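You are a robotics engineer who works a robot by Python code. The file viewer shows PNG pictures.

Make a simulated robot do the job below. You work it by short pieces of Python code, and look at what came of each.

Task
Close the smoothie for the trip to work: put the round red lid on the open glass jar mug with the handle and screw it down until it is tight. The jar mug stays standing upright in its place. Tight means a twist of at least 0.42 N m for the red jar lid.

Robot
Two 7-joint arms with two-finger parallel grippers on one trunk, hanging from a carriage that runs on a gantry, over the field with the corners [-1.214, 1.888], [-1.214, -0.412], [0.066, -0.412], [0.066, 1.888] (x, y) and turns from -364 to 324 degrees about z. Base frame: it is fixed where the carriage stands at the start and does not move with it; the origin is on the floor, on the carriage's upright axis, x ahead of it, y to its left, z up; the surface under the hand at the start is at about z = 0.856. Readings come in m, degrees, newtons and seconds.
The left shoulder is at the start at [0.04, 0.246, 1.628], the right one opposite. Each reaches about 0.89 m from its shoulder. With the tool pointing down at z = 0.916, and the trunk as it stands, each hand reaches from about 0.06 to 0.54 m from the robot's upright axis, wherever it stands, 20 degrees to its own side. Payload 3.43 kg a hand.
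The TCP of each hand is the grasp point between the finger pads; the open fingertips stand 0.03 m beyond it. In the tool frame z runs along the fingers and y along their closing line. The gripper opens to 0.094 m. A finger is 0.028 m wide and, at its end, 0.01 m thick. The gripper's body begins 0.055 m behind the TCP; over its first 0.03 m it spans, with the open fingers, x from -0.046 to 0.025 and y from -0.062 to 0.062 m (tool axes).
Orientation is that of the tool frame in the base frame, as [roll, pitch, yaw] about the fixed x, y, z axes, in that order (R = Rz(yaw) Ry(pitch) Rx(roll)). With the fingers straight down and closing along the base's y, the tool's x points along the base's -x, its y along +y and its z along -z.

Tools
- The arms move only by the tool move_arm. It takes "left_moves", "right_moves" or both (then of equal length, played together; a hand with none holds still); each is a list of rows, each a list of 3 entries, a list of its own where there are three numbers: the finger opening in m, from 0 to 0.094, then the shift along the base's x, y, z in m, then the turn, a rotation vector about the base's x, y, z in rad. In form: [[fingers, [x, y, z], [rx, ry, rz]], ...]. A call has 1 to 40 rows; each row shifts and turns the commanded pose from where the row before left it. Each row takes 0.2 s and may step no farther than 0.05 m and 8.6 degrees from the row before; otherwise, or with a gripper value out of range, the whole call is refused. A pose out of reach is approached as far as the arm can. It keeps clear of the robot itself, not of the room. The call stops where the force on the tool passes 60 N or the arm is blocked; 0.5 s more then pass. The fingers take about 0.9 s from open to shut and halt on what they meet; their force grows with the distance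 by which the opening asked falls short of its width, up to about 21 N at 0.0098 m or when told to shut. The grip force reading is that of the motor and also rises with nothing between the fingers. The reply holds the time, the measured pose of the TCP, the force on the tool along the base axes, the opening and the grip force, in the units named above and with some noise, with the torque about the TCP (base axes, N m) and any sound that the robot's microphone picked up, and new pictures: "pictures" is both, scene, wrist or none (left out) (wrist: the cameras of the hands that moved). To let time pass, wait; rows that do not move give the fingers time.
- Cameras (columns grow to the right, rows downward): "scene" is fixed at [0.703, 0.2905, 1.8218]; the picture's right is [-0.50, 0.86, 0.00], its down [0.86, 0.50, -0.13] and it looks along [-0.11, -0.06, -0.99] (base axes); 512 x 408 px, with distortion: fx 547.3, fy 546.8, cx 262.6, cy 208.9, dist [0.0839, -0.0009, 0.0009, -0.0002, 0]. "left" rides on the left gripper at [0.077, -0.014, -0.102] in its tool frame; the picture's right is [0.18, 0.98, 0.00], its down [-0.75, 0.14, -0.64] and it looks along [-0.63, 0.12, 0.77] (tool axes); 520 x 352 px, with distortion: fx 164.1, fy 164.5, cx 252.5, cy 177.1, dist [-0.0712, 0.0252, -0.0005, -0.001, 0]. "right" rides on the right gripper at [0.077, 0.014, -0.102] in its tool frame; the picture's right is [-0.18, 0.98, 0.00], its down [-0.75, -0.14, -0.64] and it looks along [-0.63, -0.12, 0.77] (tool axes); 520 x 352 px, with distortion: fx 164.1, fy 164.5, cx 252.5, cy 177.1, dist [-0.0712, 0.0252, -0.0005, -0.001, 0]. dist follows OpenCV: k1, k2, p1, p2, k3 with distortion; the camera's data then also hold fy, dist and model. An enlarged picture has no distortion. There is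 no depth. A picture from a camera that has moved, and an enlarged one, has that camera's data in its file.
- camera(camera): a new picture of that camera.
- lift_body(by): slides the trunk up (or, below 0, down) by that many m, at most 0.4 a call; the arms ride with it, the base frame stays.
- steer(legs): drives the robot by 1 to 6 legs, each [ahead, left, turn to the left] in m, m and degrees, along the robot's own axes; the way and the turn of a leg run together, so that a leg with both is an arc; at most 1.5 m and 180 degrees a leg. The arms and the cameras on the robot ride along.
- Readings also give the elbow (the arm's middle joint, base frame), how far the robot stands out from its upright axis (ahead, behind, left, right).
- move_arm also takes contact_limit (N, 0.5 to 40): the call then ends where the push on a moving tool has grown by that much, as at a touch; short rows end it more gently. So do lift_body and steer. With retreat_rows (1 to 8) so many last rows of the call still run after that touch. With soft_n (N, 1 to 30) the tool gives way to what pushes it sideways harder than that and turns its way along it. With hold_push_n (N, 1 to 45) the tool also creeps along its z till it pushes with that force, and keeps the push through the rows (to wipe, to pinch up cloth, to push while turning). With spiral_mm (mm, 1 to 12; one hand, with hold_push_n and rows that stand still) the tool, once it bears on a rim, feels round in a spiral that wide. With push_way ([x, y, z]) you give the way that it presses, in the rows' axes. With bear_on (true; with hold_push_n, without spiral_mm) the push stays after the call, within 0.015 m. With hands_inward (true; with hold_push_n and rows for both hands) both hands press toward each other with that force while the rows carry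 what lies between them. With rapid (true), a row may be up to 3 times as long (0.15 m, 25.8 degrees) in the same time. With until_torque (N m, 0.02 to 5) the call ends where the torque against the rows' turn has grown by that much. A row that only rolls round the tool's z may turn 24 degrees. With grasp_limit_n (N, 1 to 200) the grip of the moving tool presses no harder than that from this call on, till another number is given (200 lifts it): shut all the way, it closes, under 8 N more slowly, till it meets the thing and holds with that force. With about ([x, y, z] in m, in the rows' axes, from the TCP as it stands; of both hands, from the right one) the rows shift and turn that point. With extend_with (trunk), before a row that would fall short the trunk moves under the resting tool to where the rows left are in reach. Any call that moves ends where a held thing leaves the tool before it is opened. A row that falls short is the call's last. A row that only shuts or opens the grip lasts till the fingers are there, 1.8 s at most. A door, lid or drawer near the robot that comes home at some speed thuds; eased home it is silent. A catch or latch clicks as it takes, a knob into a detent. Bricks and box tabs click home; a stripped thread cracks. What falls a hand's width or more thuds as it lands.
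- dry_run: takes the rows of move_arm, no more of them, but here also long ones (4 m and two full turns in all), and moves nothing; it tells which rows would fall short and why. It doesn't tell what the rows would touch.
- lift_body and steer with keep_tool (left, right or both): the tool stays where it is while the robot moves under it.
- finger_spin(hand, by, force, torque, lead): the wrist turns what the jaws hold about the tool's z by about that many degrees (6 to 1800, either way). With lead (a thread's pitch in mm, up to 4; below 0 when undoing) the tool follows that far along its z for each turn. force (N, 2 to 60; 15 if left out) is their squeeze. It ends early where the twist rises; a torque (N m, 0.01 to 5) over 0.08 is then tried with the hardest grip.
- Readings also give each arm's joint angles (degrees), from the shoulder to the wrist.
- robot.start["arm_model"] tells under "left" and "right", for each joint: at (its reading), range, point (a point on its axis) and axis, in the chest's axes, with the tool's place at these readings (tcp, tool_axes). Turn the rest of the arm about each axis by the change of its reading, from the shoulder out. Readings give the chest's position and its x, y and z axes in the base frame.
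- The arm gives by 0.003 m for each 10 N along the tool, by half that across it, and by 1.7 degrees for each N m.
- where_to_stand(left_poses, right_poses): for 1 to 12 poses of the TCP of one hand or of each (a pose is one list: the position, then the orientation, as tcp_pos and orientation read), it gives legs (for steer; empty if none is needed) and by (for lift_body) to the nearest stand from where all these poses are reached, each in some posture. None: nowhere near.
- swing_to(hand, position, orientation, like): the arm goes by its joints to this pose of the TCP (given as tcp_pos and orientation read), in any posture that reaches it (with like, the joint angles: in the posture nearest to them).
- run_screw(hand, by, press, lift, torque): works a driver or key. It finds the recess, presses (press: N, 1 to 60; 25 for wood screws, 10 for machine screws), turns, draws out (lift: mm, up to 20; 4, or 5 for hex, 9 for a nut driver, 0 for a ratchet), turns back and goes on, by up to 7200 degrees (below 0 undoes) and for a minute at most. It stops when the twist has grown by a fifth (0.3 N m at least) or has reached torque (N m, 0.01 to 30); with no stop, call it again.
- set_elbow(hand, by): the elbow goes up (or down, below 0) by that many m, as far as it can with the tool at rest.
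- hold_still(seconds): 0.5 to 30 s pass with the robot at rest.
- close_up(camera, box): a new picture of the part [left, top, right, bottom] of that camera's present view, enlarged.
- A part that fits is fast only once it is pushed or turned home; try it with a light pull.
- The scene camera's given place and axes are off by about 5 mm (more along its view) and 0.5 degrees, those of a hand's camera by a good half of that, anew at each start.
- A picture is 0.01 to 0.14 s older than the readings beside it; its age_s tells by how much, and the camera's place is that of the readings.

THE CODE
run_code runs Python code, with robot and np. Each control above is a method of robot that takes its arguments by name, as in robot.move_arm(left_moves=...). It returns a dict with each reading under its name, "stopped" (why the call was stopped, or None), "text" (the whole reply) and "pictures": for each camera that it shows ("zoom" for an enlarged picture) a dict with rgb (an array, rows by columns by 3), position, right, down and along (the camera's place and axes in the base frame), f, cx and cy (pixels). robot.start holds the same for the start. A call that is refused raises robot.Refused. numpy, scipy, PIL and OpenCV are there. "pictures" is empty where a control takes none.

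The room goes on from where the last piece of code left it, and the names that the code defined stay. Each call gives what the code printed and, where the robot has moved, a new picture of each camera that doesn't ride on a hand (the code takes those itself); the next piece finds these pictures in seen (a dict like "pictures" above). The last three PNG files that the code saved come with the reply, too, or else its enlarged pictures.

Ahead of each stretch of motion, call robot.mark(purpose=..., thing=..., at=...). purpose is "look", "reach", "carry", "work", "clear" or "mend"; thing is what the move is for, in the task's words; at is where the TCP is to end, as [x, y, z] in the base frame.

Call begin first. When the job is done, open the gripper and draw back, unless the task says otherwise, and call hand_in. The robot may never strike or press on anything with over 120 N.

Request:
begin()

```text
The code runs in /workdir/runs/start0.
t: 0.0
left_tcp_pos: [0.4667, 0.4353, 1.1994]
left_orientation: [180.0, -0.1, 179.9]
left_force: [0.1, -0.1, 0.3]
left_moment: [-0.03, -0.02, 0.0]
left_grip_width: 0.094
left_gripper_force: 0.1
left_joint angles: [12.7, 15.8, 6.2, 90.7, 43.0, -110.7, -50.9]
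left_elbow: [0.1444, 0.3428, 1.3175]
right_tcp_pos: [0.463, -0.0102, 1.1412]
right_orientation: [-180.0, 0.0, -180.0]
right_force: [0.2, 0.2, 1.0]
right_moment: [-0.03, 0.0, 0.02]
right_grip_width: 0.0941
right_gripper_force: 0.0
right_joint angles: [14.3, -7.2, -30.2, 82.4, 7.3, -98.4, 23.7]
right_elbow: [0.1462, -0.1883, 1.3105]
trunk travel left (down, up): [-0.781, 0.0]
robot x, y, heading: [-0.0017, 0.0008, 0.2]
stands out: [0.521, 0.094, 0.498, 0.31]
chest position: [-0.0005, 0.0007, 1.6286]
chest axes: [[1.0, 0.0, 0.0], [0.0, 1.0, 0.0], [0.0, 0.0, 1.0]]
at 0 s; pictures: scene
```

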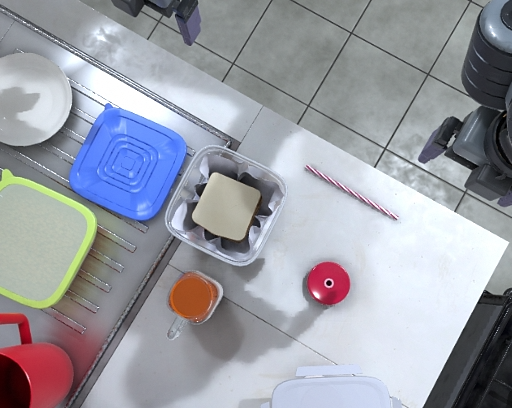

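```python
from PIL import Image
import cv2
print(robot.start.keys())
print(robot.start['arm_model'])
def save(p,name,s=1):
    im=Image.fromarray(np.asarray(p['rgb']).astype(np.uint8))
    if s!=1: im=im.resize((int(im.width*s),int(im.height*s)),Image.LANCZOS)
    im.save(name)
z1=robot.close_up(camera='scene',box=[150,255,240,345])['pictures']['zoom']
z2=robot.close_up(camera='scene',box=[285,245,375,335])['pictures']['zoom']
save(z1,'z1.png');save(z2,'z2.png')
for z in (z1,z2): print({k:(v if k!='rgb' else v.shape) for k,v in z.items()})
l0=robot.camera(camera='left')['pictures']['left'];r0=robot.camera(camera='right')['pictures']['right']
for z in (l0,r0): print({k:(v if k!='rgb' else v.shape) for k,v in z.items()})
Image.fromarray(np.vstack([l0['rgb'],r0['rgb']])).resize((1040,1408),Image.LANCZOS).save('h.png')
```

```text
dict_keys(['stopped', 'text', 't', 'left_tcp_pos', 'left_orientation', 'left_force', 'left_moment', 'left_grip_width', 'left_gripper_force', 'left_joint angles', 'left_elbow', 'right_tcp_pos', 'right_orientation', 'right_force', 'right_moment', 'right_grip_width', 'right_gripper_force', 'right_joint angles', 'right_elbow', 'trunk travel left (down, up)', 'robot x, y, heading', 'stands out', 'chest position', 'chest axes', 'pictures', 'arm_model'])
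{'left': {'at': [12.7, 15.82, 6.18, 90.67, 43.02, -110.67, -50.89], 'range': [[-66.0, 170.0], [-23.0, 147.0], [-147.0, 147.0], [2.0, 144.0], [-84.0, 84.0], [-115.0, 115.0], [-172.0, 172.0]], 'point': [[0.04, 0.1732, 0.0], [0.04, 0.2462, 0.0], [0.0615, 0.2739, -0.0954], [0.1418, 0.3418, -0.3102], [0.4207, 0.3788, -0.2665], [0.4669, 0.4355, -0.2389], [0.4669, 0.4355, -0.2939]], 'axis': [[0.0, -1.0, 0.0], [0.9755, 0.0, 0.2198], [-0.2115, -0.2727, 0.9386], [0.1646, -0.9565, -0.2408], [-0.2227, -0.2739, 0.9356], [0.7759, -0.6309, 0.0], [0.0, -0.0001, 1.0]], 'slides': [False, False, False, False, False, False, False], 'tcp': [0.4669, 0.4355, -0.4289], 'tool_axes': [[-1.0, 0.0001, 0.0], [0.0001, 1.0, 0.0001], [0.0, 0.0001, -1.0]]}, 'right': {'at': [14.25, -7.21, -30.2, 82.44, 7.31, -98.41, 23.73], 'range': [[-66.0, 170.0], [-23.0, 147.0], [-147.0, 147.0], [2.0, 144.0], [-84.0, 84.0], [-115.0, 115.0], [-172.0, 172.0]], 'point': [[0.04, -0.1732, 0.0], [0.04, -0.2462, 0.0], [0.0648, -0.2334, -0.0977], [0.1485, -0.188, -0.3172], [0.3924, -0.0415, -0.307], [0.4632, -0.0104, -0.2956], [0.4632, -0.0104, -0.3506]], 'axis': [[0.0, -1.0, 0.0], [-0.9692, 0.0, -0.2462], [0.2443, 0.1256, -0.9615], [0.5142, -0.8574, 0.0187], [0.1341, 0.0589, -0.9892], [0.4024, -0.9155, 0.0], [0.0001, 0.0, -1.0]], 'slides': [False, False, False, False, False, False, False], 'tcp': [0.4632, -0.0104, -0.4856], 'tool_axes': [[-1.0, 0.0, -0.0001], [0.0, 1.0, 0.0], [0.0001, 0.0, -1.0]]}}
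{'position': array([0.703 , 0.2905, 1.8218]), 'right': array([-0.5039,  0.8638,  0.    ]), 'down': array([ 0.8566,  0.4997, -0.1288]), 'along': array([-0.1113, -0.0649, -0.9917]), 'f': 2504.6, 'cx': 563.8, 'cy': -210.1, 'age_s': 0.025, 'rgb': (410, 512, 3)}
{'position': array([0.703 , 0.2905, 1.8218]), 'right': array([-0.5039,  0.8638,  0.    ]), 'down': array([ 0.8566,  0.4997, -0.1288]), 'along': array([-0.1113, -0.0649, -0.9917]), 'f': 2500.2, 'cx': -50.9, 'cy': -164.3, 'age_s': 0.025, 'rgb': (410, 512, 3)}
{'position': array([0.3894, 0.4206, 1.3009]), 'right': array([-0.1828,  0.9831,  0.001 ]), 'down': array([0.7538, 0.1395, 0.6421]), 'along': array([ 0.6312,  0.1181, -0.7666]), 'f': 164.1, 'cx': 252.5, 'cy': 177.1, 'fy': 164.5, 'dist': array([-0.0712,  0.0252, -0.0005, -0.001 ,  0.    ]), 'model': 'radial', 'age_s': 0.034, 'rgb': (352, 520, 3)}
{'position': array([0.3866, 0.0049, 1.2437]), 'right': array([ 1.843e-01,  9.829e-01, -4.000e-04]), 'down': array([ 0.7541, -0.1412,  0.6414]), 'along': array([ 0.6303, -0.1184, -0.7672]), 'f': 164.1, 'cx': 252.5, 'cy': 177.1, 'fy': 164.5, 'dist': array([-0.0712,  0.0252, -0.0005, -0.001 ,  0.    ]), 'model': 'radial', 'age_s': 0.045, 'rgb': (352, 520, 3)}
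at 0 s; pictures: z1.png, z2.png, h.png
```

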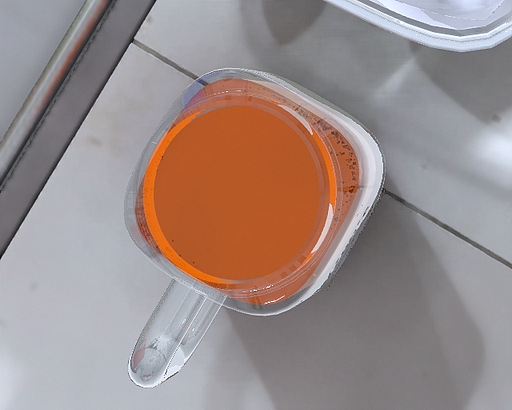

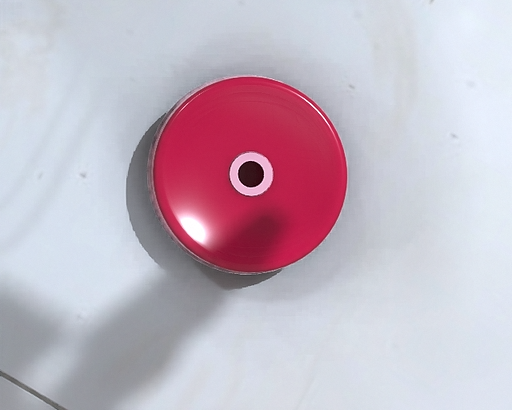

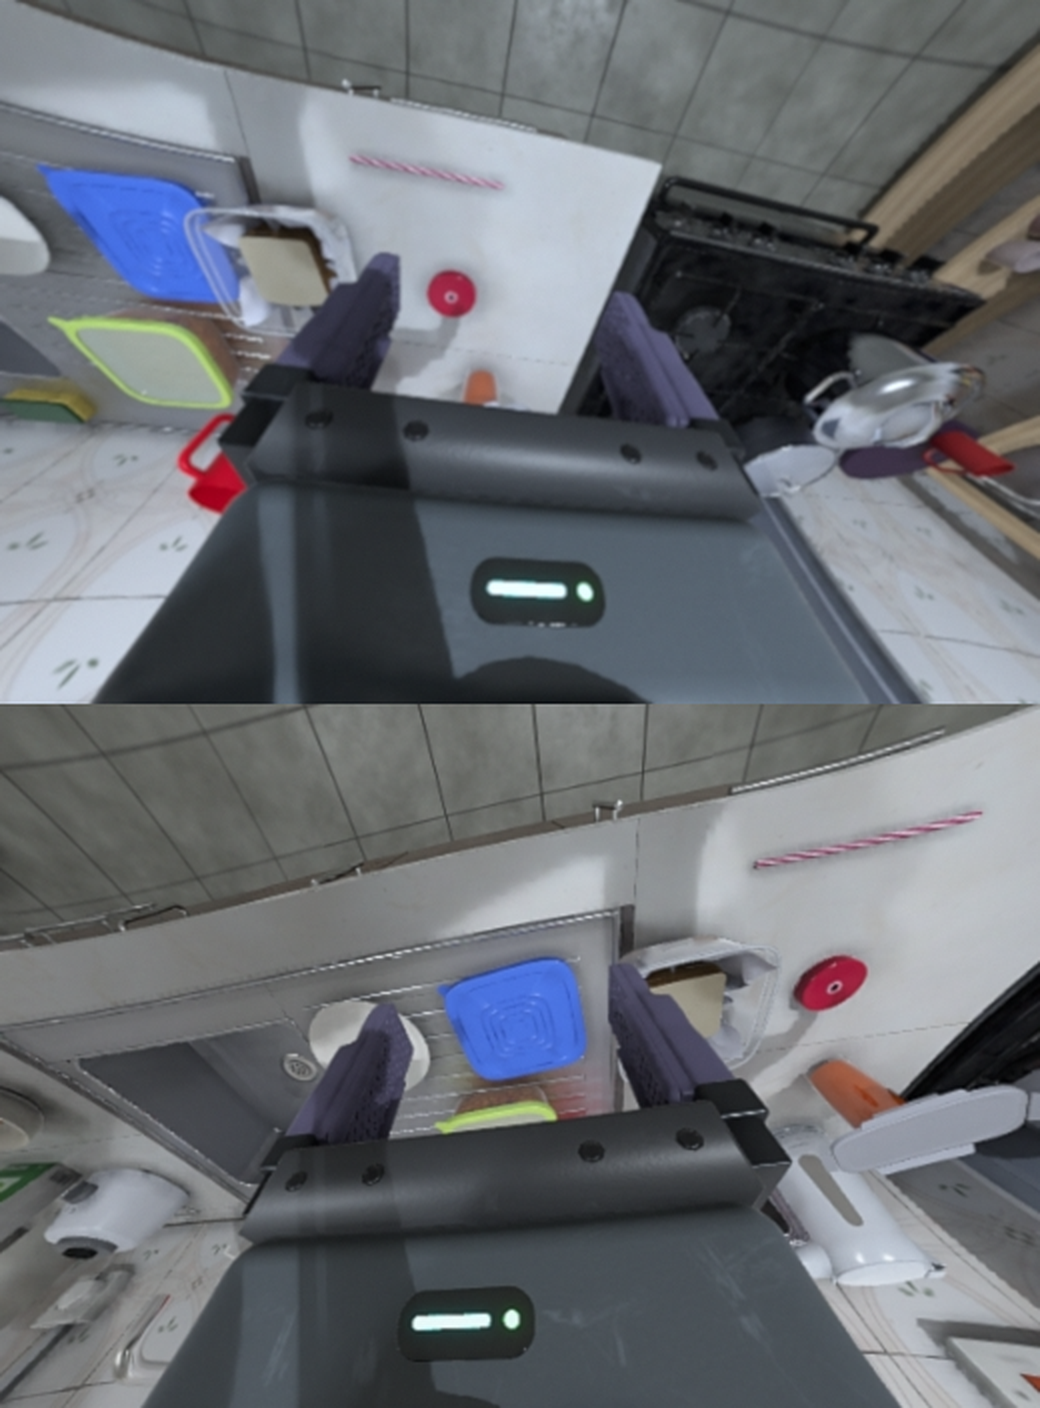

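```python
def ray(p,u,v):
    if 'dist' in p and p['dist'] is not None:
        K=np.array([[p['f'],0,p['cx']],[0,p.get('fy',p['f']),p['cy']],[0,0,1.]])
        x,y=cv2.undistortPointsIter(np.array([[[u,v]]],float),K,np.array(p['dist'],float),None,None,(3,100,1e-9))[0,0]
    else:
        x=(u-p['cx'])/p['f'];y=(v-p['cy'])/p.get('fy',p['f'])
    d=np.array(p['right'])*x+np.array(p['down'])*y+np.array(p['along'])
    return np.array(p['position']),d/np.linalg.norm(d)
def onz(p,u,v,z):
    o,d=ray(p,u,v);return o+d*(z-o[2])/d[2]
def proj(p,P):
    P=np.atleast_2d(P)-np.array(p['position'])
    c=np.stack([P@np.array(p['right']),P@np.array(p['down']),P@np.array(p['along'])],1)
    K=np.array([[p['f'],0,p['cx']],[0,p.get('fy',p['f']),p['cy']],[0,0,1.]])
    d=np.array(p['dist'],float) if p.get('dist') is not None else np.zeros(5)
    return cv2.projectPoints(c,np.zeros(3),np.zeros(3),K,d)[0][:,0]
def tri(rs):
    A=np.zeros((3,3));b=np.zeros(3)
    for o,d in rs:
        M=np.eye(3)-np.outer(d,d);A+=M;b+=M@o
    P=np.linalg.solve(A,b)
    return P,[np.linalg.norm(np.cross(P-o,d)) for o,d in rs]
np.set_printoptions(precision=4,suppress=True)
S=robot.start['pictures']['scene']
print({k:(v if k!='rgb' else v.shape) for k,v in S.items()})
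zl=robot.close_up(camera='left',box=[190,115,270,175])['pictures']['zoom']
zr=robot.close_up(camera='right',box=[375,110,455,170])['pictures']['zoom']
save(zl,'zl.png');save(zr,'zr.png')
print(tri([ray(z2,251,174),ray(l0,225.5,148.5),ray(r0,417.5,141.5)]))
for z in (0.856,0.87,0.875):
    print(z,onz(z2,251,174,z),np.linalg.norm(onz(z2,155,174,z)-onz(z2,347,174,z)))
for z in (0.856,0.95,0.97,0.99):
    print(z,onz(z1,238,190,z),np.linalg.norm(onz(z1,143,190,z)-onz(z1,335,190,z)),onz(z1,145,380,z))
save(S,'s.png',2)
```

```text
{'position': array([0.703 , 0.2905, 1.8218]), 'right': array([-0.5039,  0.8638,  0.    ]), 'down': array([ 0.8566,  0.4997, -0.1288]), 'along': array([-0.1113, -0.0649, -0.9917]), 'f': 547.3, 'cx': 262.6, 'cy': 208.9, 'fy': 546.8, 'dist': array([ 0.0839, -0.0009,  0.0009, -0.0002,  0.    ]), 'model': 'radial', 'age_s': 0.025, 'rgb': (408, 512, 3)}
(array([0.649 , 0.3893, 0.8751]), [np.float64(0.002027410918288841), np.float64(0.0031292757949235336), np.float64(0.0014273484948484302)])
0.856 [0.6492 0.3929 0.856 ] 0.07349905483481191
0.87 [0.65   0.3914 0.87  ] 0.07243363055681713
0.875 [0.6502 0.3909 0.875 ] 0.07205312188610462
0.856 [0.7899 0.1975 0.856 ] 0.07314180464613855 [0.8682 0.2039 0.856 ]
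0.95 [0.7814 0.2066 0.95  ] 0.06602301231155892 [0.8521 0.2124 0.95  ]
0.97 [0.7796 0.2085 0.97  ] 0.06450837564462707 [0.8487 0.2142 0.97  ]
0.99 [0.7778 0.2104 0.99  ] 0.06299373897769524 [0.8452 0.2159 0.99  ]
at 0 s; pictures: zl.png, zr.png, s.png
```

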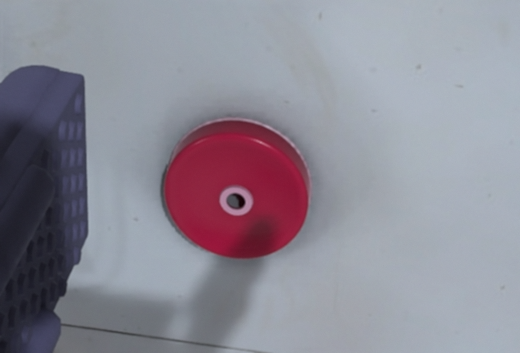

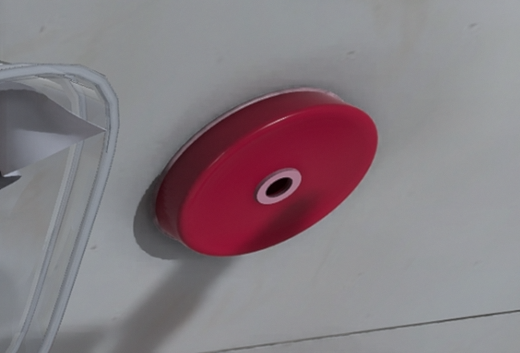

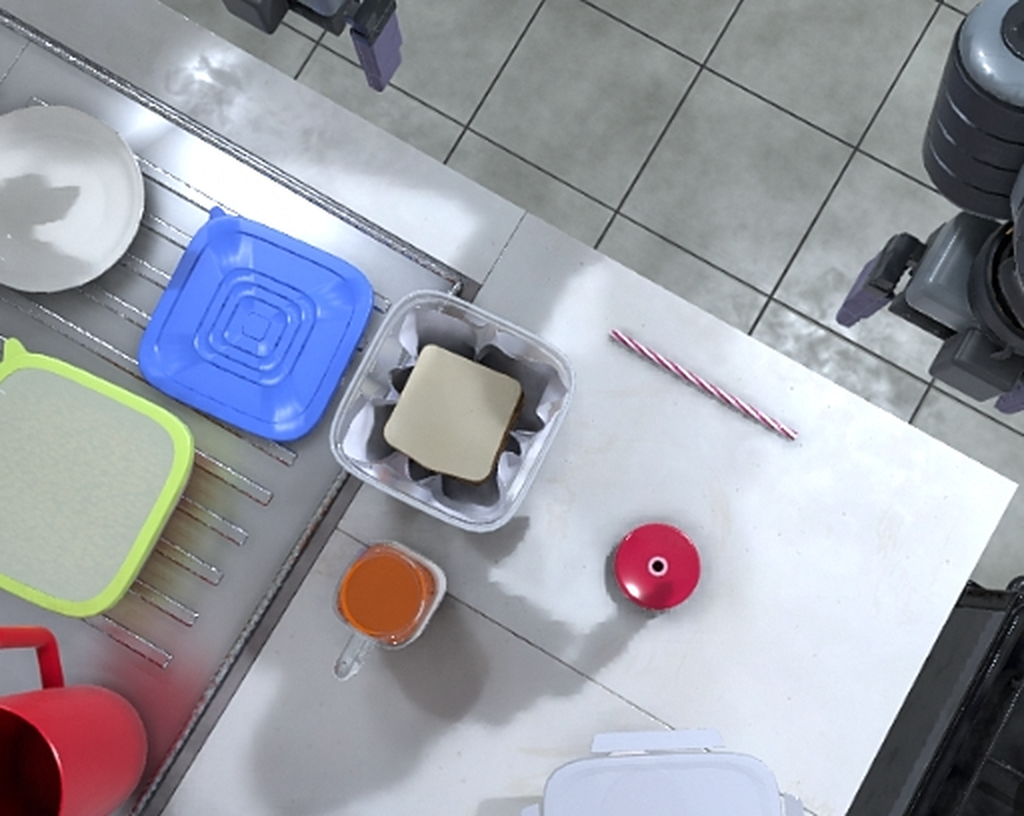

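```python
za=robot.close_up(camera='scene',box=[150,130,310,290])['pictures']['zoom']
zb=robot.close_up(camera='left',box=[80,90,200,180])['pictures']['zoom']
zc=robot.close_up(camera='right',box=[300,105,420,195])['pictures']['zoom']
save(za,'za.png',2);save(zb,'zb.png',2);save(zc,'zc.png',2)
```

```text
at 0 s; pictures: za.png, zb.png, zc.png
```

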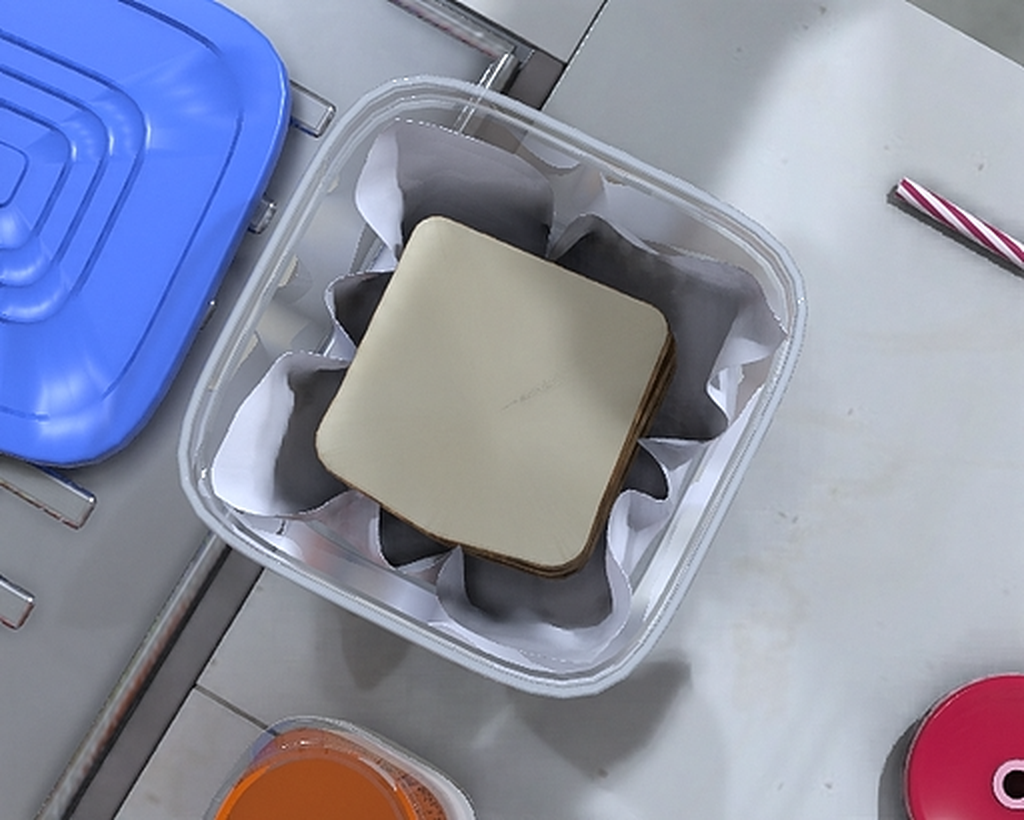

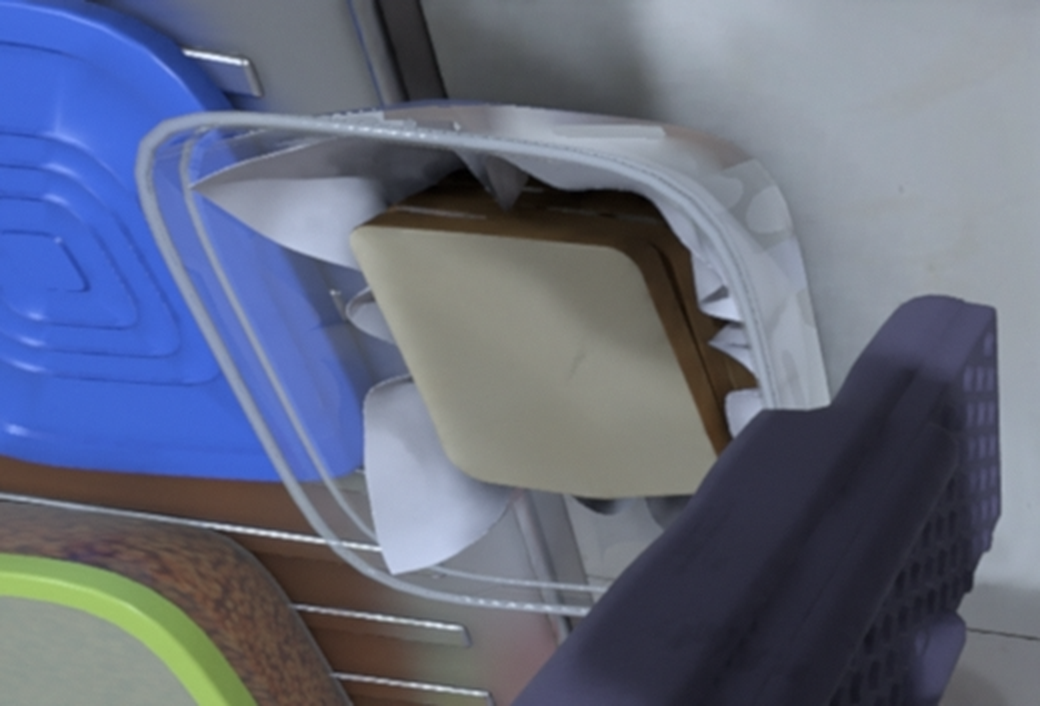

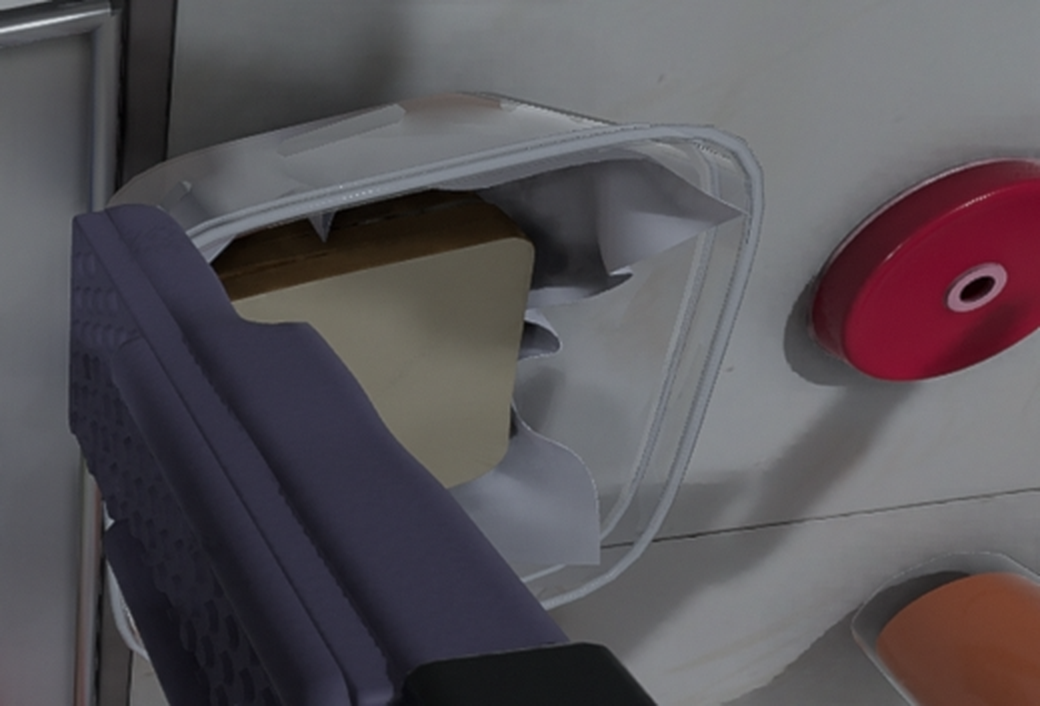

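```python
rim=[(410,76),(500,97),(600,140),(700,190),(780,245),(807,310),(785,400),(740,500),(690,590),(640,670),(580,697),(500,682),(400,640),(300,590),(210,530),(180,460),(205,370),(260,260),(310,170),(360,97)]
def overlay(p,curves,s=2):
    im=cv2.resize(np.ascontiguousarray(p['rgb']).astype(np.uint8),None,fx=s,fy=s,interpolation=cv2.INTER_CUBIC)
    for P,c in curves:
        uv=(proj(p,P)+.5)*s-.5
        cv2.polylines(im,[np.round(uv*16).astype(np.int32)],True,c,1,cv2.LINE_AA,4)
    return im
cs=[(np.array([onz(za,u/2,v/2,z) for u,v in rim]),c) for z,c in ((0.93,(255,0,0)),(0.95,(0,255,0)),(0.97,(255,255,0)))]
Image.fromarray(np.vstack([overlay(zb,cs),overlay(zc,cs)])).save('o.png')
print(cs[1][0])
print(onz(r0,410,183,0.856),onz(l0,240,185,0.856))
green=[(10,342),(100,380),(180,420),(193,455),(165,520),(110,600),(80,615),(0,580)]
cs=[(np.array([onz(S,u/2,v/2,z) for u,v in green]),c) for z,c in ((0.92,(255,0,0)),(0.95,(0,255,255)),(0.98,(255,0,255)))]
print(cs[1][0])
Image.fromarray(np.vstack([overlay(l0,cs),overlay(r0,cs)])).save('o2.png')
```

```text
[[0.5572 0.1068 0.95  ]
 [0.5487 0.135  0.95  ]
 [0.5447 0.1695 0.95  ]
 [0.5427 0.2051 0.95  ]
 [0.5452 0.2358 0.95  ]
 [0.5589 0.2535 0.95  ]
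 [0.5872 0.2618 0.95  ]
 [0.6215 0.2654 0.95  ]
 [0.6536 0.266  0.95  ]
 [0.6828 0.2651 0.95  ]
 [0.6993 0.2533 0.95  ]
 [0.7078 0.2296 0.95  ]
 [0.7123 0.1962 0.95  ]
 [0.7146 0.1614 0.95  ]
 [0.7128 0.1275 0.95  ]
 [0.6988 0.1079 0.95  ]
 [0.6706 0.0998 0.95  ]
 [0.632  0.0965 0.95  ]
 [0.5993 0.0951 0.95  ]
 [0.5711 0.0966 0.95  ]]
[0.8276 0.4581 0.856 ] [0.8014 0.4508 0.856 ]
[[ 0.759  -0.1514  0.95  ]
 [ 0.7495 -0.0745  0.95  ]
 [ 0.7451 -0.0031  0.95  ]
 [ 0.7636  0.0208  0.95  ]
 [ 0.8177  0.0298  0.95  ]
 [ 0.8904  0.0272  0.95  ]
 [ 0.911   0.0139  0.95  ]
 [ 0.9186 -0.0533  0.95  ]]
at 0 s; pictures: o.png, o2.png
```

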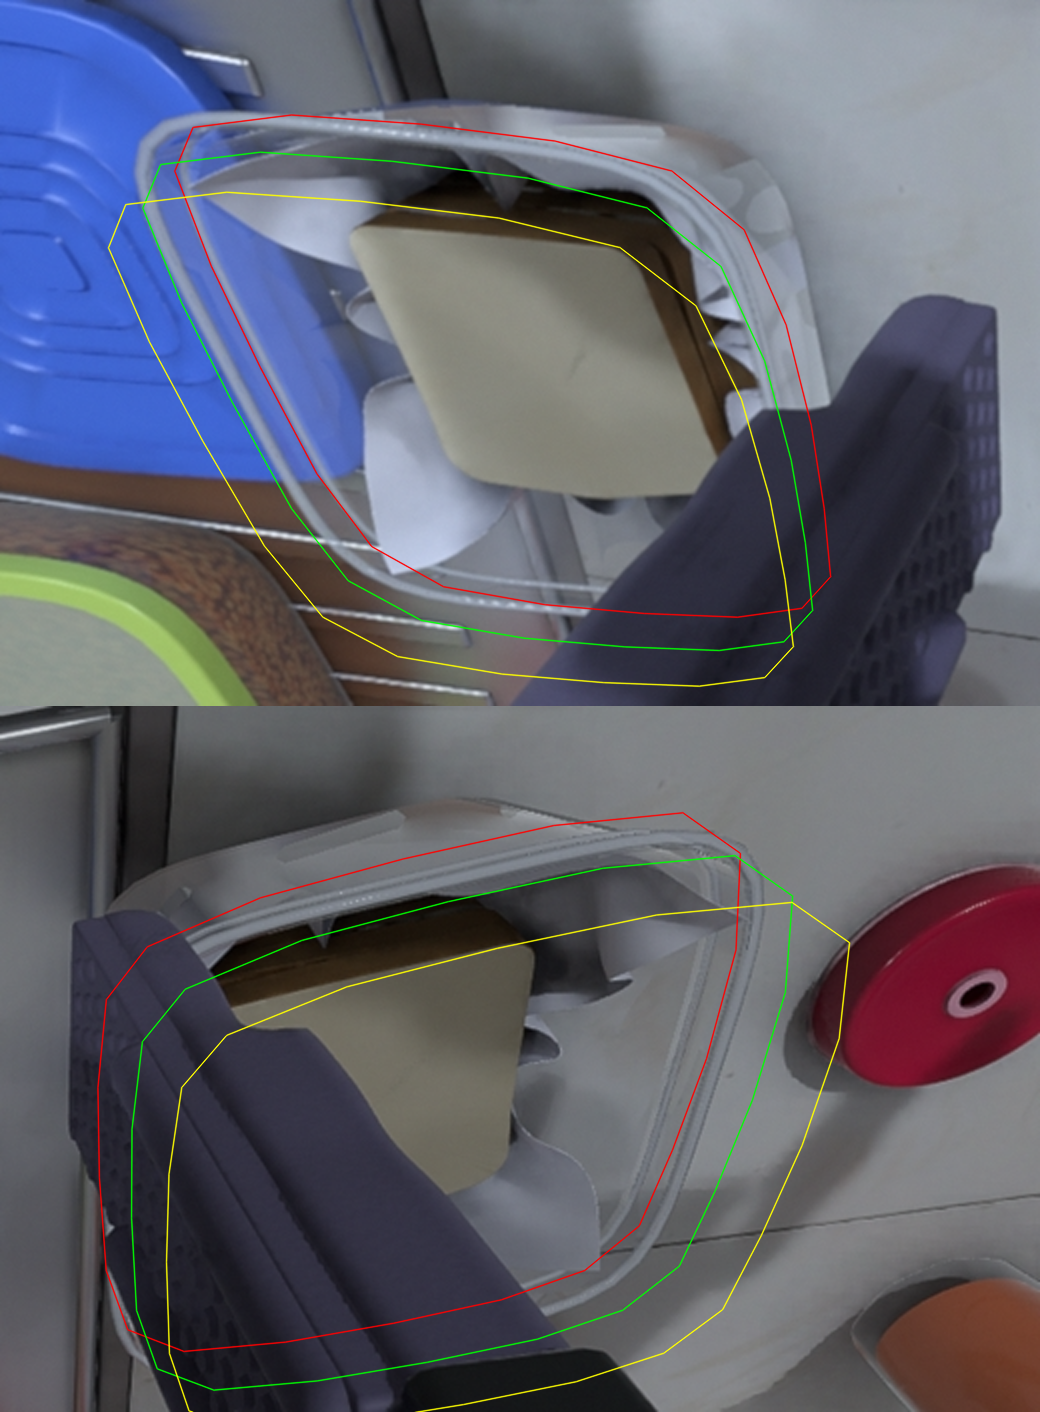

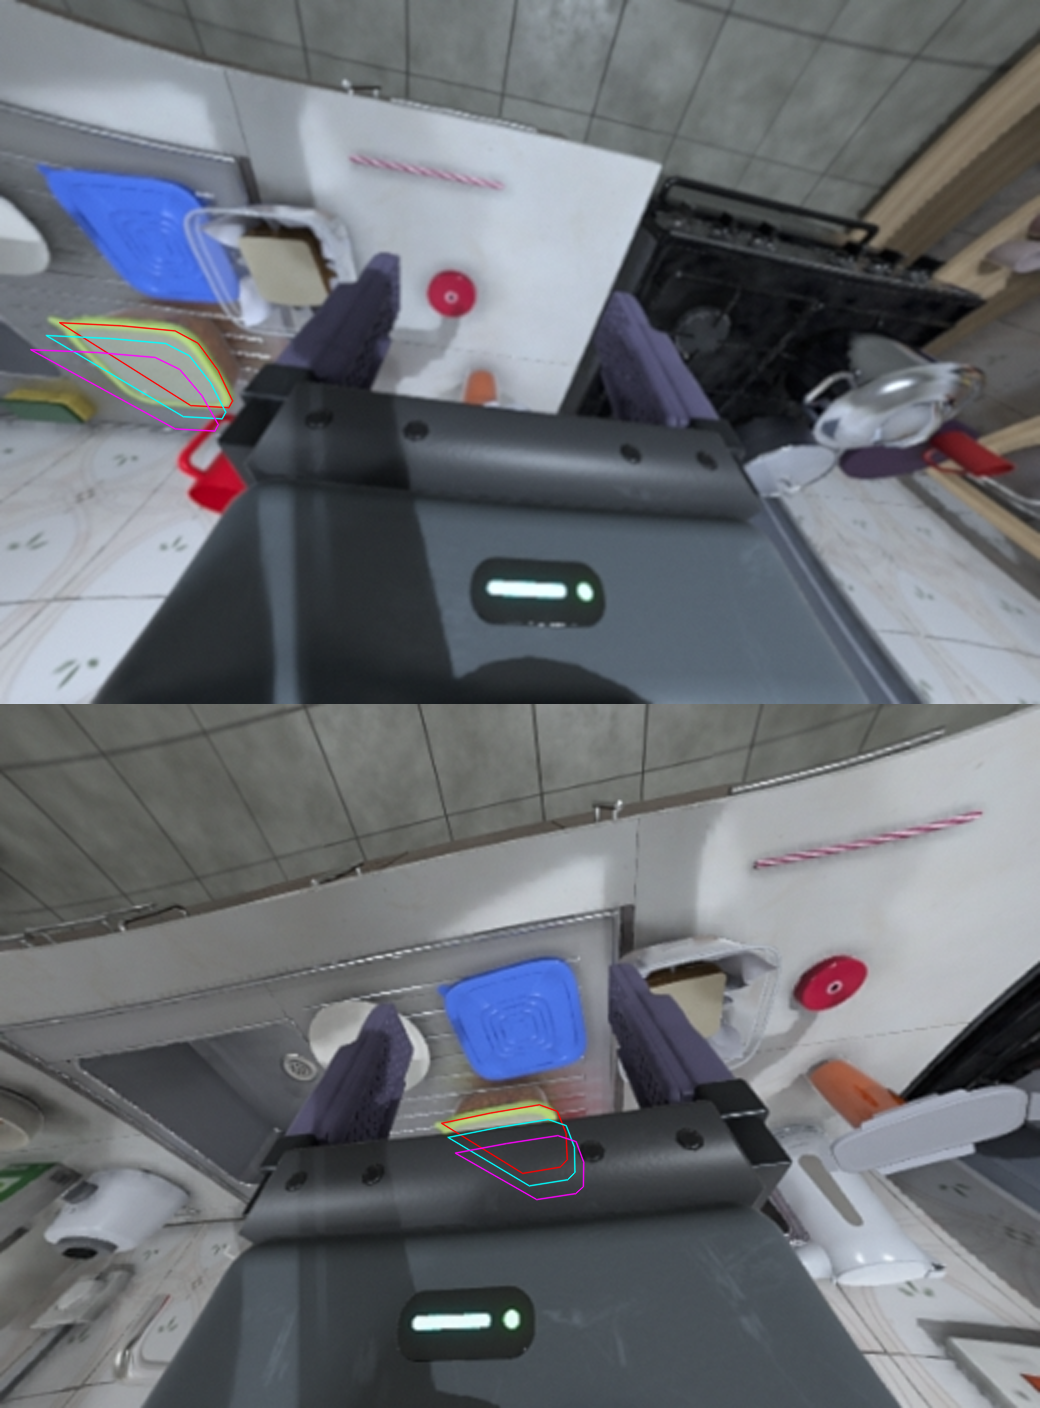

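```python
from scipy.spatial.transform import Rotation as Rot
from scipy.optimize import least_squares
AM=robot.start['arm_model']
def fk(hand,q,allp=False):
    m=AM[hand];R=np.eye(3);t=np.zeros(3);pts=[]
    for i in range(7):
        p=np.array(m['point'][i]);a=np.array(m['axis'][i]);a=a/np.linalg.norm(a)
        pts.append(R@p+t)
        Ri=Rot.from_rotvec(a*np.radians(q[i]-m['at'][i])).as_matrix()
        t=t+R@(p-Ri@p);R=R@Ri
    P=R@np.array(m['tcp'])+t;T=R@np.array(m['tool_axes']).T
    return (P,T,np.array(pts)) if allp else (P,T)
def Rz(a):return Rot.from_euler('z',a,degrees=True).as_matrix()
def ik(hand,P,T,chest,hd,q0,w=1e-4):
    Rc=Rz(hd);Pc=Rc.T@(np.array(P)-chest);Tc=Rc.T@T
    rg=np.array(AM[hand]['range'])
    def f(q):
        p,t=fk(hand,q)
        return np.r_[p-Pc,0.3*Rot.from_matrix(t@Tc.T).as_rotvec(),w*np.radians(q-q0)]
    r=least_squares(f,np.clip(q0,rg[:,0]+3.1,rg[:,1]-3.1),bounds=(rg[:,0]+3,rg[:,1]-3))
    return r.x,np.linalg.norm(r.fun[:6])
for h in('left','right'):
    q=np.array(AM[h]['at']);
    p=np.array(AM[h]['point']);print(h,[round(float(np.linalg.norm(p[i+1]-p[i])),4) for i in range(6)])
    for e in (5,20,40,60):
        q[3]=e;_,_,pts=fk(h,q,True);print(e,np.linalg.norm(pts[5]-pts[1]))
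zd=robot.close_up(camera='scene',box=[250,330,420,408])['pictures']['zoom']
ze=robot.close_up(camera='right',box=[380,165,520,260])['pictures']['zoom']
save(zd,'zd.png',2);save(ze,'ze.png',2)
```

```text
left [0.073, 0.1016, 0.2392, 0.2847, 0.0782, 0.055]
5 0.6831026118516451
20 0.6815875789047545
40 0.6615722861331211
60 0.6215962041191974
right [0.073, 0.1016, 0.2393, 0.2847, 0.0782, 0.055]
5 0.7014595350318035
20 0.6996466384402926
40 0.6786644170338163
60 0.6370886680614696
at 0 s; pictures: zd.png, ze.png
```

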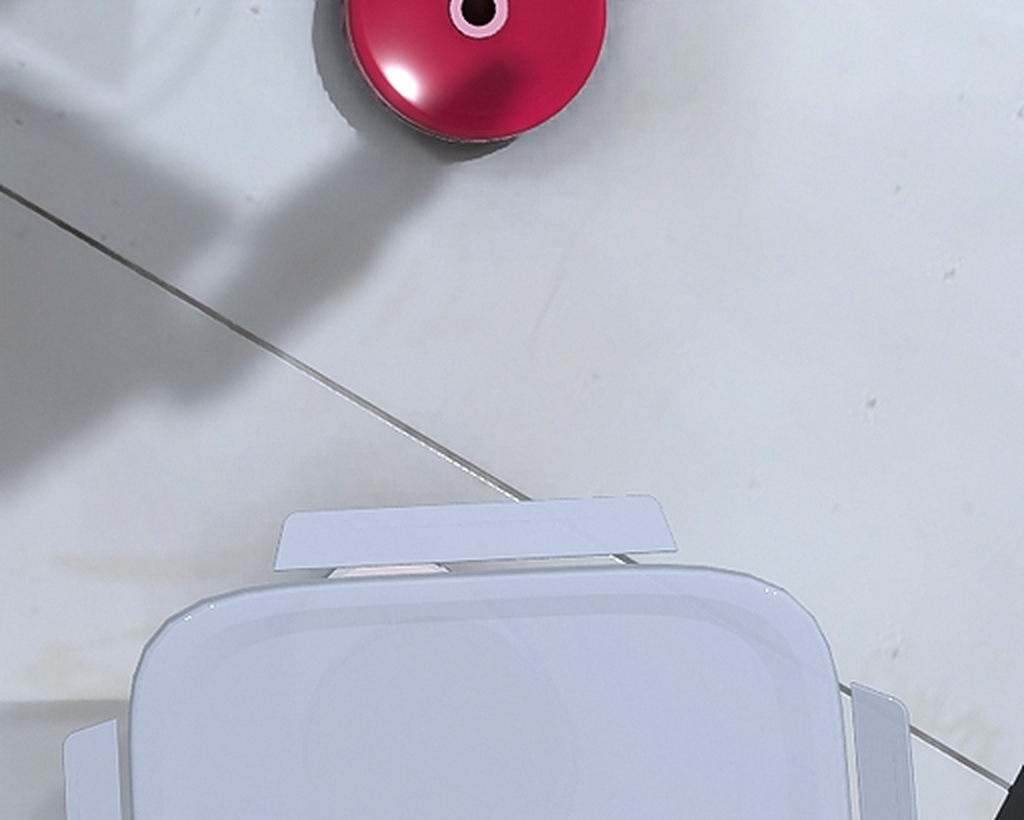

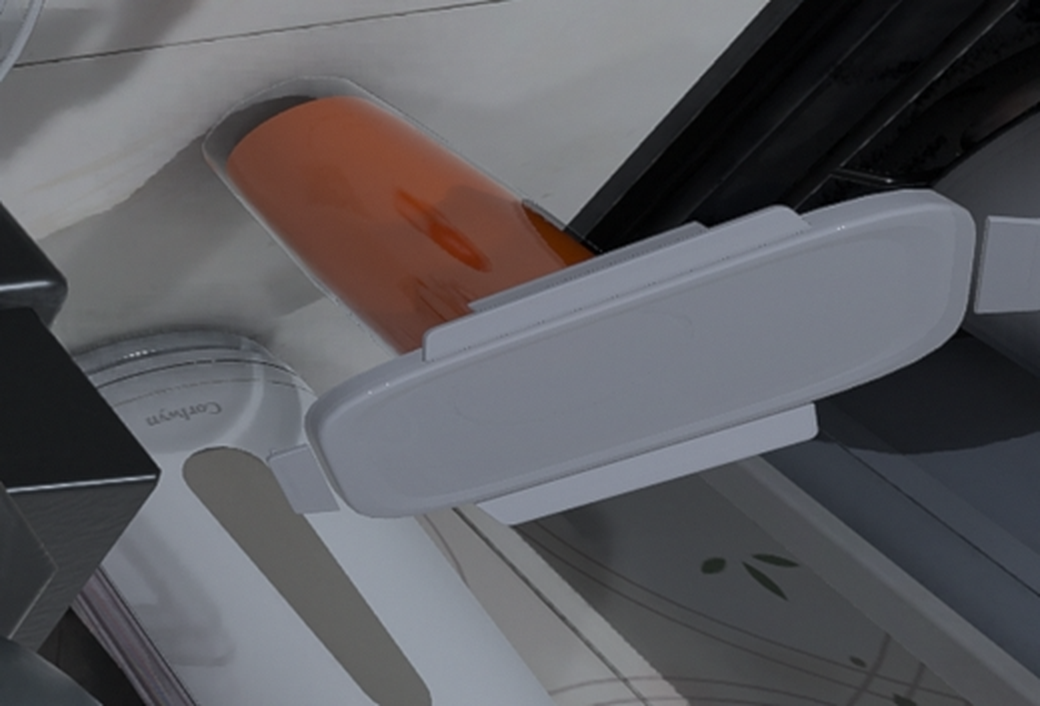

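```python
print(tri([ray(zd,290/2,513/2),ray(ze,428/2,331/2)]))
print(tri([ray(zd,653/2,495/2),ray(ze,788/2,207/2)]))
print(tri([ray(zd,853/2,683/2),ray(ze,987/2,217/2)]))
print(tri([ray(zd,64/2,738/2),ray(ze,270/2,457/2)]))
for uv in [(305,512),(370,517),(510,523),(815,435),(950,345)]:print(onz(ze,uv[0]/2,uv[1]/2,1.0))
def Tdown(yaw):  # tool x direction azimuth = yaw (180 = start)
    x=np.array([np.cos(np.radians(yaw)),np.sin(np.radians(yaw)),0]);z=np.array([0,0,-1.]);return np.c_[x,np.cross(z,x),z]
def Tside(az,tilt,camup=True):
    a=np.radians(az);t=np.radians(tilt)
    z=np.array([np.cos(a)*np.cos(t),np.sin(a)*np.cos(t),-np.sin(t)])
    x=np.array([np.cos(a)*np.sin(t),np.sin(a)*np.sin(t),np.cos(t)])*(1 if camup else -1)
    return np.c_[x,np.cross(z,x),z]
J=np.array([0.779,0.209])
ql0=np.array(AM['left']['at']);qr0=np.array(AM['right']['at'])
for hd in (0,-10,-20):
  for cy in (0.05,0.15,0.25):
    for cz in (1.3,1.4):
        ch=np.array([0.06,cy,cz])
        q1,e1=ik('left',[*J,1.0],Tdown(180),ch,hd,ql0)
        q2,e2=ik('left',[0.649,0.39,0.888],Tdown(180),ch,hd,ql0)
        out=[]
        for az in (0,30,60,90):
            q3,e3=ik('right',[*J,0.93],Tside(az,30),ch,hd,np.array([60,0,-30,40,0,-20,-120.]))
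            out.append(round(e3,3))
        print(hd,cy,cz,np.round(q1),round(e1,3),'|',round(e2,3),'|',out)
```

```text
(array([0.7859, 0.3983, 0.9901]), [np.float64(0.0006107801644262497), np.float64(0.0006107801644259121)])
(array([0.7372, 0.4725, 0.9912]), [np.float64(2.495925445137724e-05), np.float64(2.495925445132128e-05)])
(array([0.7519, 0.5348, 0.9923]), [np.float64(0.0005069924683642374), np.float64(0.0005069924683641315)])
(array([0.8584, 0.3776, 0.9913]), [np.float64(0.00017552251496477685), np.float64(0.0001755225149647124)])
[0.887  0.3955 1.    ]
[0.8957 0.4224 1.    ]
[0.9109 0.4792 1.    ]
[0.863  0.5526 1.    ]
[0.8109 0.5578 1.    ]
0 0.05 1.3 [ 68.  -9.  -4.  24.  20. -93. -10.] 0.0 | 0.0 | [np.float64(0.015), np.float64(0.0), np.float64(0.005), np.float64(0.06)]
0 0.05 1.4 [ 67.  -7.  -3.  10.   0. -77.   7.] 0.011 | 0.0 | [np.float64(0.053), np.float64(0.027), np.float64(0.047), np.float64(0.097)]
0 0.15 1.3 [ 75. -15.  -4.  10.   0. -85.  15.] 0.009 | 0.0 | [np.float64(0.0), np.float64(0.0), np.float64(0.0), np.float64(0.037)]
0 0.15 1.4 [ 67. -14.  -6.  10.   0. -75.  15.] 0.028 | 0.0 | [np.float64(0.003), np.float64(0.0), np.float64(0.019), np.float64(0.075)]
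0 0.25 1.3 [ 74. -20.  -7.  12. -13. -83.  34.] 0.038 | 0.0 | [np.float64(0.0), np.float64(0.0), np.float64(0.0), np.float64(0.026)]
0 0.25 1.4 [ 66. -20. -10.  12.  -6. -74.  28.] 0.055 | 0.0 | [np.float64(0.0), np.float64(0.0), np.float64(0.004), np.float64(0.064)]
-10 0.05 1.3 [  54.    3.   -8.   50.   31. -107.  -18.] 0.0 | 0.0 | [np.float64(0.062), np.float64(0.028), np.float64(0.045), np.float64(0.096)]
-10 0.05 1.4 [ 53.  -0.  -0.  36.  31. -90. -21.] 0.0 | 0.0 | [np.float64(0.095), np.float64(0.067), np.float64(0.083), np.float64(0.131)]
-10 0.15 1.3 [  61.   -6.  -11.   38.   35. -101.  -14.] 0.0 | 0.0 | [np.float64(0.001), np.float64(0.0), np.float64(0.012), np.float64(0.072)]
-10 0.15 1.4 [ 60.  -7.  -2.  24.  21. -84.  -4.] 0.0 | 0.0 | [np.float64(0.04), np.float64(0.024), np.float64(0.054), np.float64(0.108)]
-10 0.25 1.3 [ 75. -13.  -3.  10.   0. -86.  23.] 0.0 | 0.0 | [np.float64(0.0), np.float64(0.0), np.float64(0.0), np.float64(0.061)]
-10 0.25 1.4 [ 67. -12.  -5.  10.   0. -76.  23.] 0.019 | 0.0 | [np.float64(0.001), np.float64(0.0), np.float64(0.038), np.float64(0.097)]
-20 0.05 1.3 [  43.   10.   11.   69.   -0. -112.    6.] 0.006 | 0.0 | [np.float64(0.111), np.float64(0.079), np.float64(0.093), np.float64(0.141)]
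-20 0.05 1.4 [ 42.   9.   1.  54.  42. -99. -29.] 0.0 | 0.0 | [np.float64(0.139), np.float64(0.112), np.float64(0.126), np.float64(0.172)]
-20 0.15 1.3 [  49.    7.  -10.   60.   36. -112.  -12.] 0.0 | 0.0 | [np.float64(0.049), np.float64(0.026), np.float64(0.053), np.float64(0.109)]
-20 0.15 1.4 [ 48.   2.  -3.  46.  41. -95. -20.] 0.0 | 0.0 | [np.float64(0.083), np.float64(0.064), np.float64(0.09), np.float64(0.142)]
-20 0.25 1.3 [  59.   -3.  -13.   42.   41. -104.  -10.] 0.0 | 0.0 | [np.float64(0.0), np.float64(0.0), np.float64(0.033), np.float64(0.096)]
-20 0.25 1.4 [ 57.  -6.  -2.  30.  30. -86.  -3.] 0.0 | 0.0 | [np.float64(0.039), np.float64(0.034), np.float64(0.072), np.float64(0.13)]
at 0 s; pictures: none, as the robot has not moved
```

```python
def eul(T):return Rot.from_matrix(T).as_euler('xyz',degrees=True)
def pose(P,T):return [float(v) for v in np.r_[P,eul(T)]]
Tw=Tside(66,16);tip=np.array([0.845,0.203,0.925]);Pw=tip-0.03*Tw[:,2]
r=robot.where_to_stand(left_poses=[pose([0.649,0.39,0.89],Tdown(215)),pose([*J,1.03],Tdown(215)),pose([*J,0.99],Tdown(215)),pose([*J,0.99],Tdown(30))],right_poses=[pose(Pw,Tw)]*4)
print(r['text'])
res=[]
for hd in (-6,-3,0,3,6):
  for cy in (0.07,0.1,0.13,0.16):
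    for cz in (1.1,1.15,1.2,1.23):
        ch=np.array([0.064,cy,cz]);R=Rz(hd)
        sl=ch+R@np.array([.04,.2462,0]);sr=ch+R@np.array([.04,-.2462,0])
        dl=np.linalg.norm(np.array([*J,1.21])-sl);dr=np.linalg.norm(Pw-0.19*Tw[:,2]-sr)
        res.append((max(dl,dr),hd,cy,cz,dl,dr))
for cz in (1.1,1.15,1.2,1.23):
    for x in sorted([x for x in res if x[3]==cz])[:3]:print(np.round(x,3))
ch=np.array([0.064,0.09,1.15])
for q0 in ([60,0,-30,40,0,-20,120.],[70,0,-60,40,60,50,0.],[70,0,-10,40,-60,-50,100.],[70,0,10,40,60,-50,100.]):
    q,e=ik('right',Pw,Tw,ch,0,np.array(q0,float));print(np.round(q),e,fk('right',q,True)[2][3]+ch)
for P in ([*J,1.0],[0.649,0.39,0.89],[0.649,0.39,1.02]):
    q,e=ik('left',P,Tdown(215),ch,0,np.array([70,10,-50,50,60,-100,0.]));print(np.round(q),e,fk('left',q,True)[2][3]+ch)
print(onz(S,508,242,0.856),onz(S,262,105,0.856))
```

```text
legs: None
by: None
[ 0.691 -3.     0.13   1.1    0.691  0.69 ]
[0.692 0.    0.07  1.1   0.692 0.69 ]
[ 0.696 -3.     0.1    1.1    0.685  0.696]
[0.693 0.    0.1   1.15  0.691 0.693]
[ 0.695 -3.     0.16   1.15   0.693  0.695]
[0.698 0.    0.13  1.15  0.698 0.687]
[0.701 0.    0.13  1.2   0.695 0.701]
[0.701 3.    0.07  1.2   0.697 0.701]
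[0.702 3.    0.1   1.2   0.702 0.694]
[0.704 3.    0.1   1.23  0.702 0.704]
[0.706 0.    0.16  1.23  0.704 0.706]
[0.709 3.    0.13  1.23  0.709 0.698]
[ 71. -16.  57.   9. -27. -50. 117.] 4.748787574055089e-07 [ 0.4236 -0.0862  1.0564]
[  78.   -7. -127.   14.   26.   38.  -64.] 2.3121703007121596e-07 [ 0.4264 -0.0928  1.0616]
[ 70. -17.  57.  11. -27. -52. 117.] 4.7619922847437243e-07 [ 0.4215 -0.0811  1.0535]
[ 69. -20.  60.  17. -24. -55. 114.] 3.172464088184962e-07 [ 0.4156 -0.0656  1.0477]
[  82.  -12.  -11.   22.   33. -106.   17.] 2.9258333329809145e-07 [0.4346 0.2581 1.1324]
[  79.   -1.  -11.    5.   81. -101.  -45.] 0.07502103346806481 [0.4424 0.3258 1.1172]
[  89.    0.  -22.    5.   81. -112.  -45.] 0.09456454356934912 [0.4433 0.325  1.1714]
[0.4298 0.6247 0.856 ] [0.4303 0.1302 0.856 ]
at 0 s; pictures: scene
```

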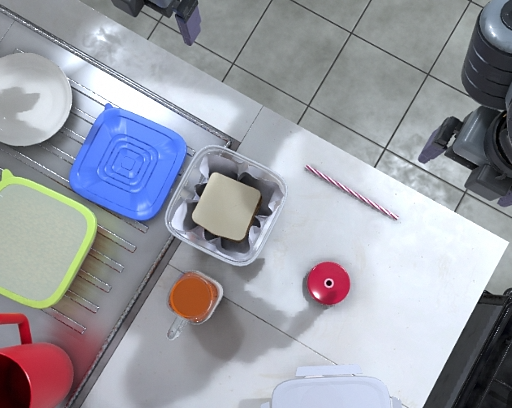

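```python
zj=robot.close_up(camera='scene',box=[152,268,238,342])['pictures']['zoom']
zg=robot.close_up(camera='scene',box=[400,80,512,220])['pictures']['zoom']
zh=robot.close_up(camera='scene',box=[100,0,220,80])['pictures']['zoom']
save(zj,'zj.png',2);save(zg,'zg.png',2);save(zh,'zh.png',2)
```

```text
at 0 s; pictures: zj.png, zg.png, zh.png
```

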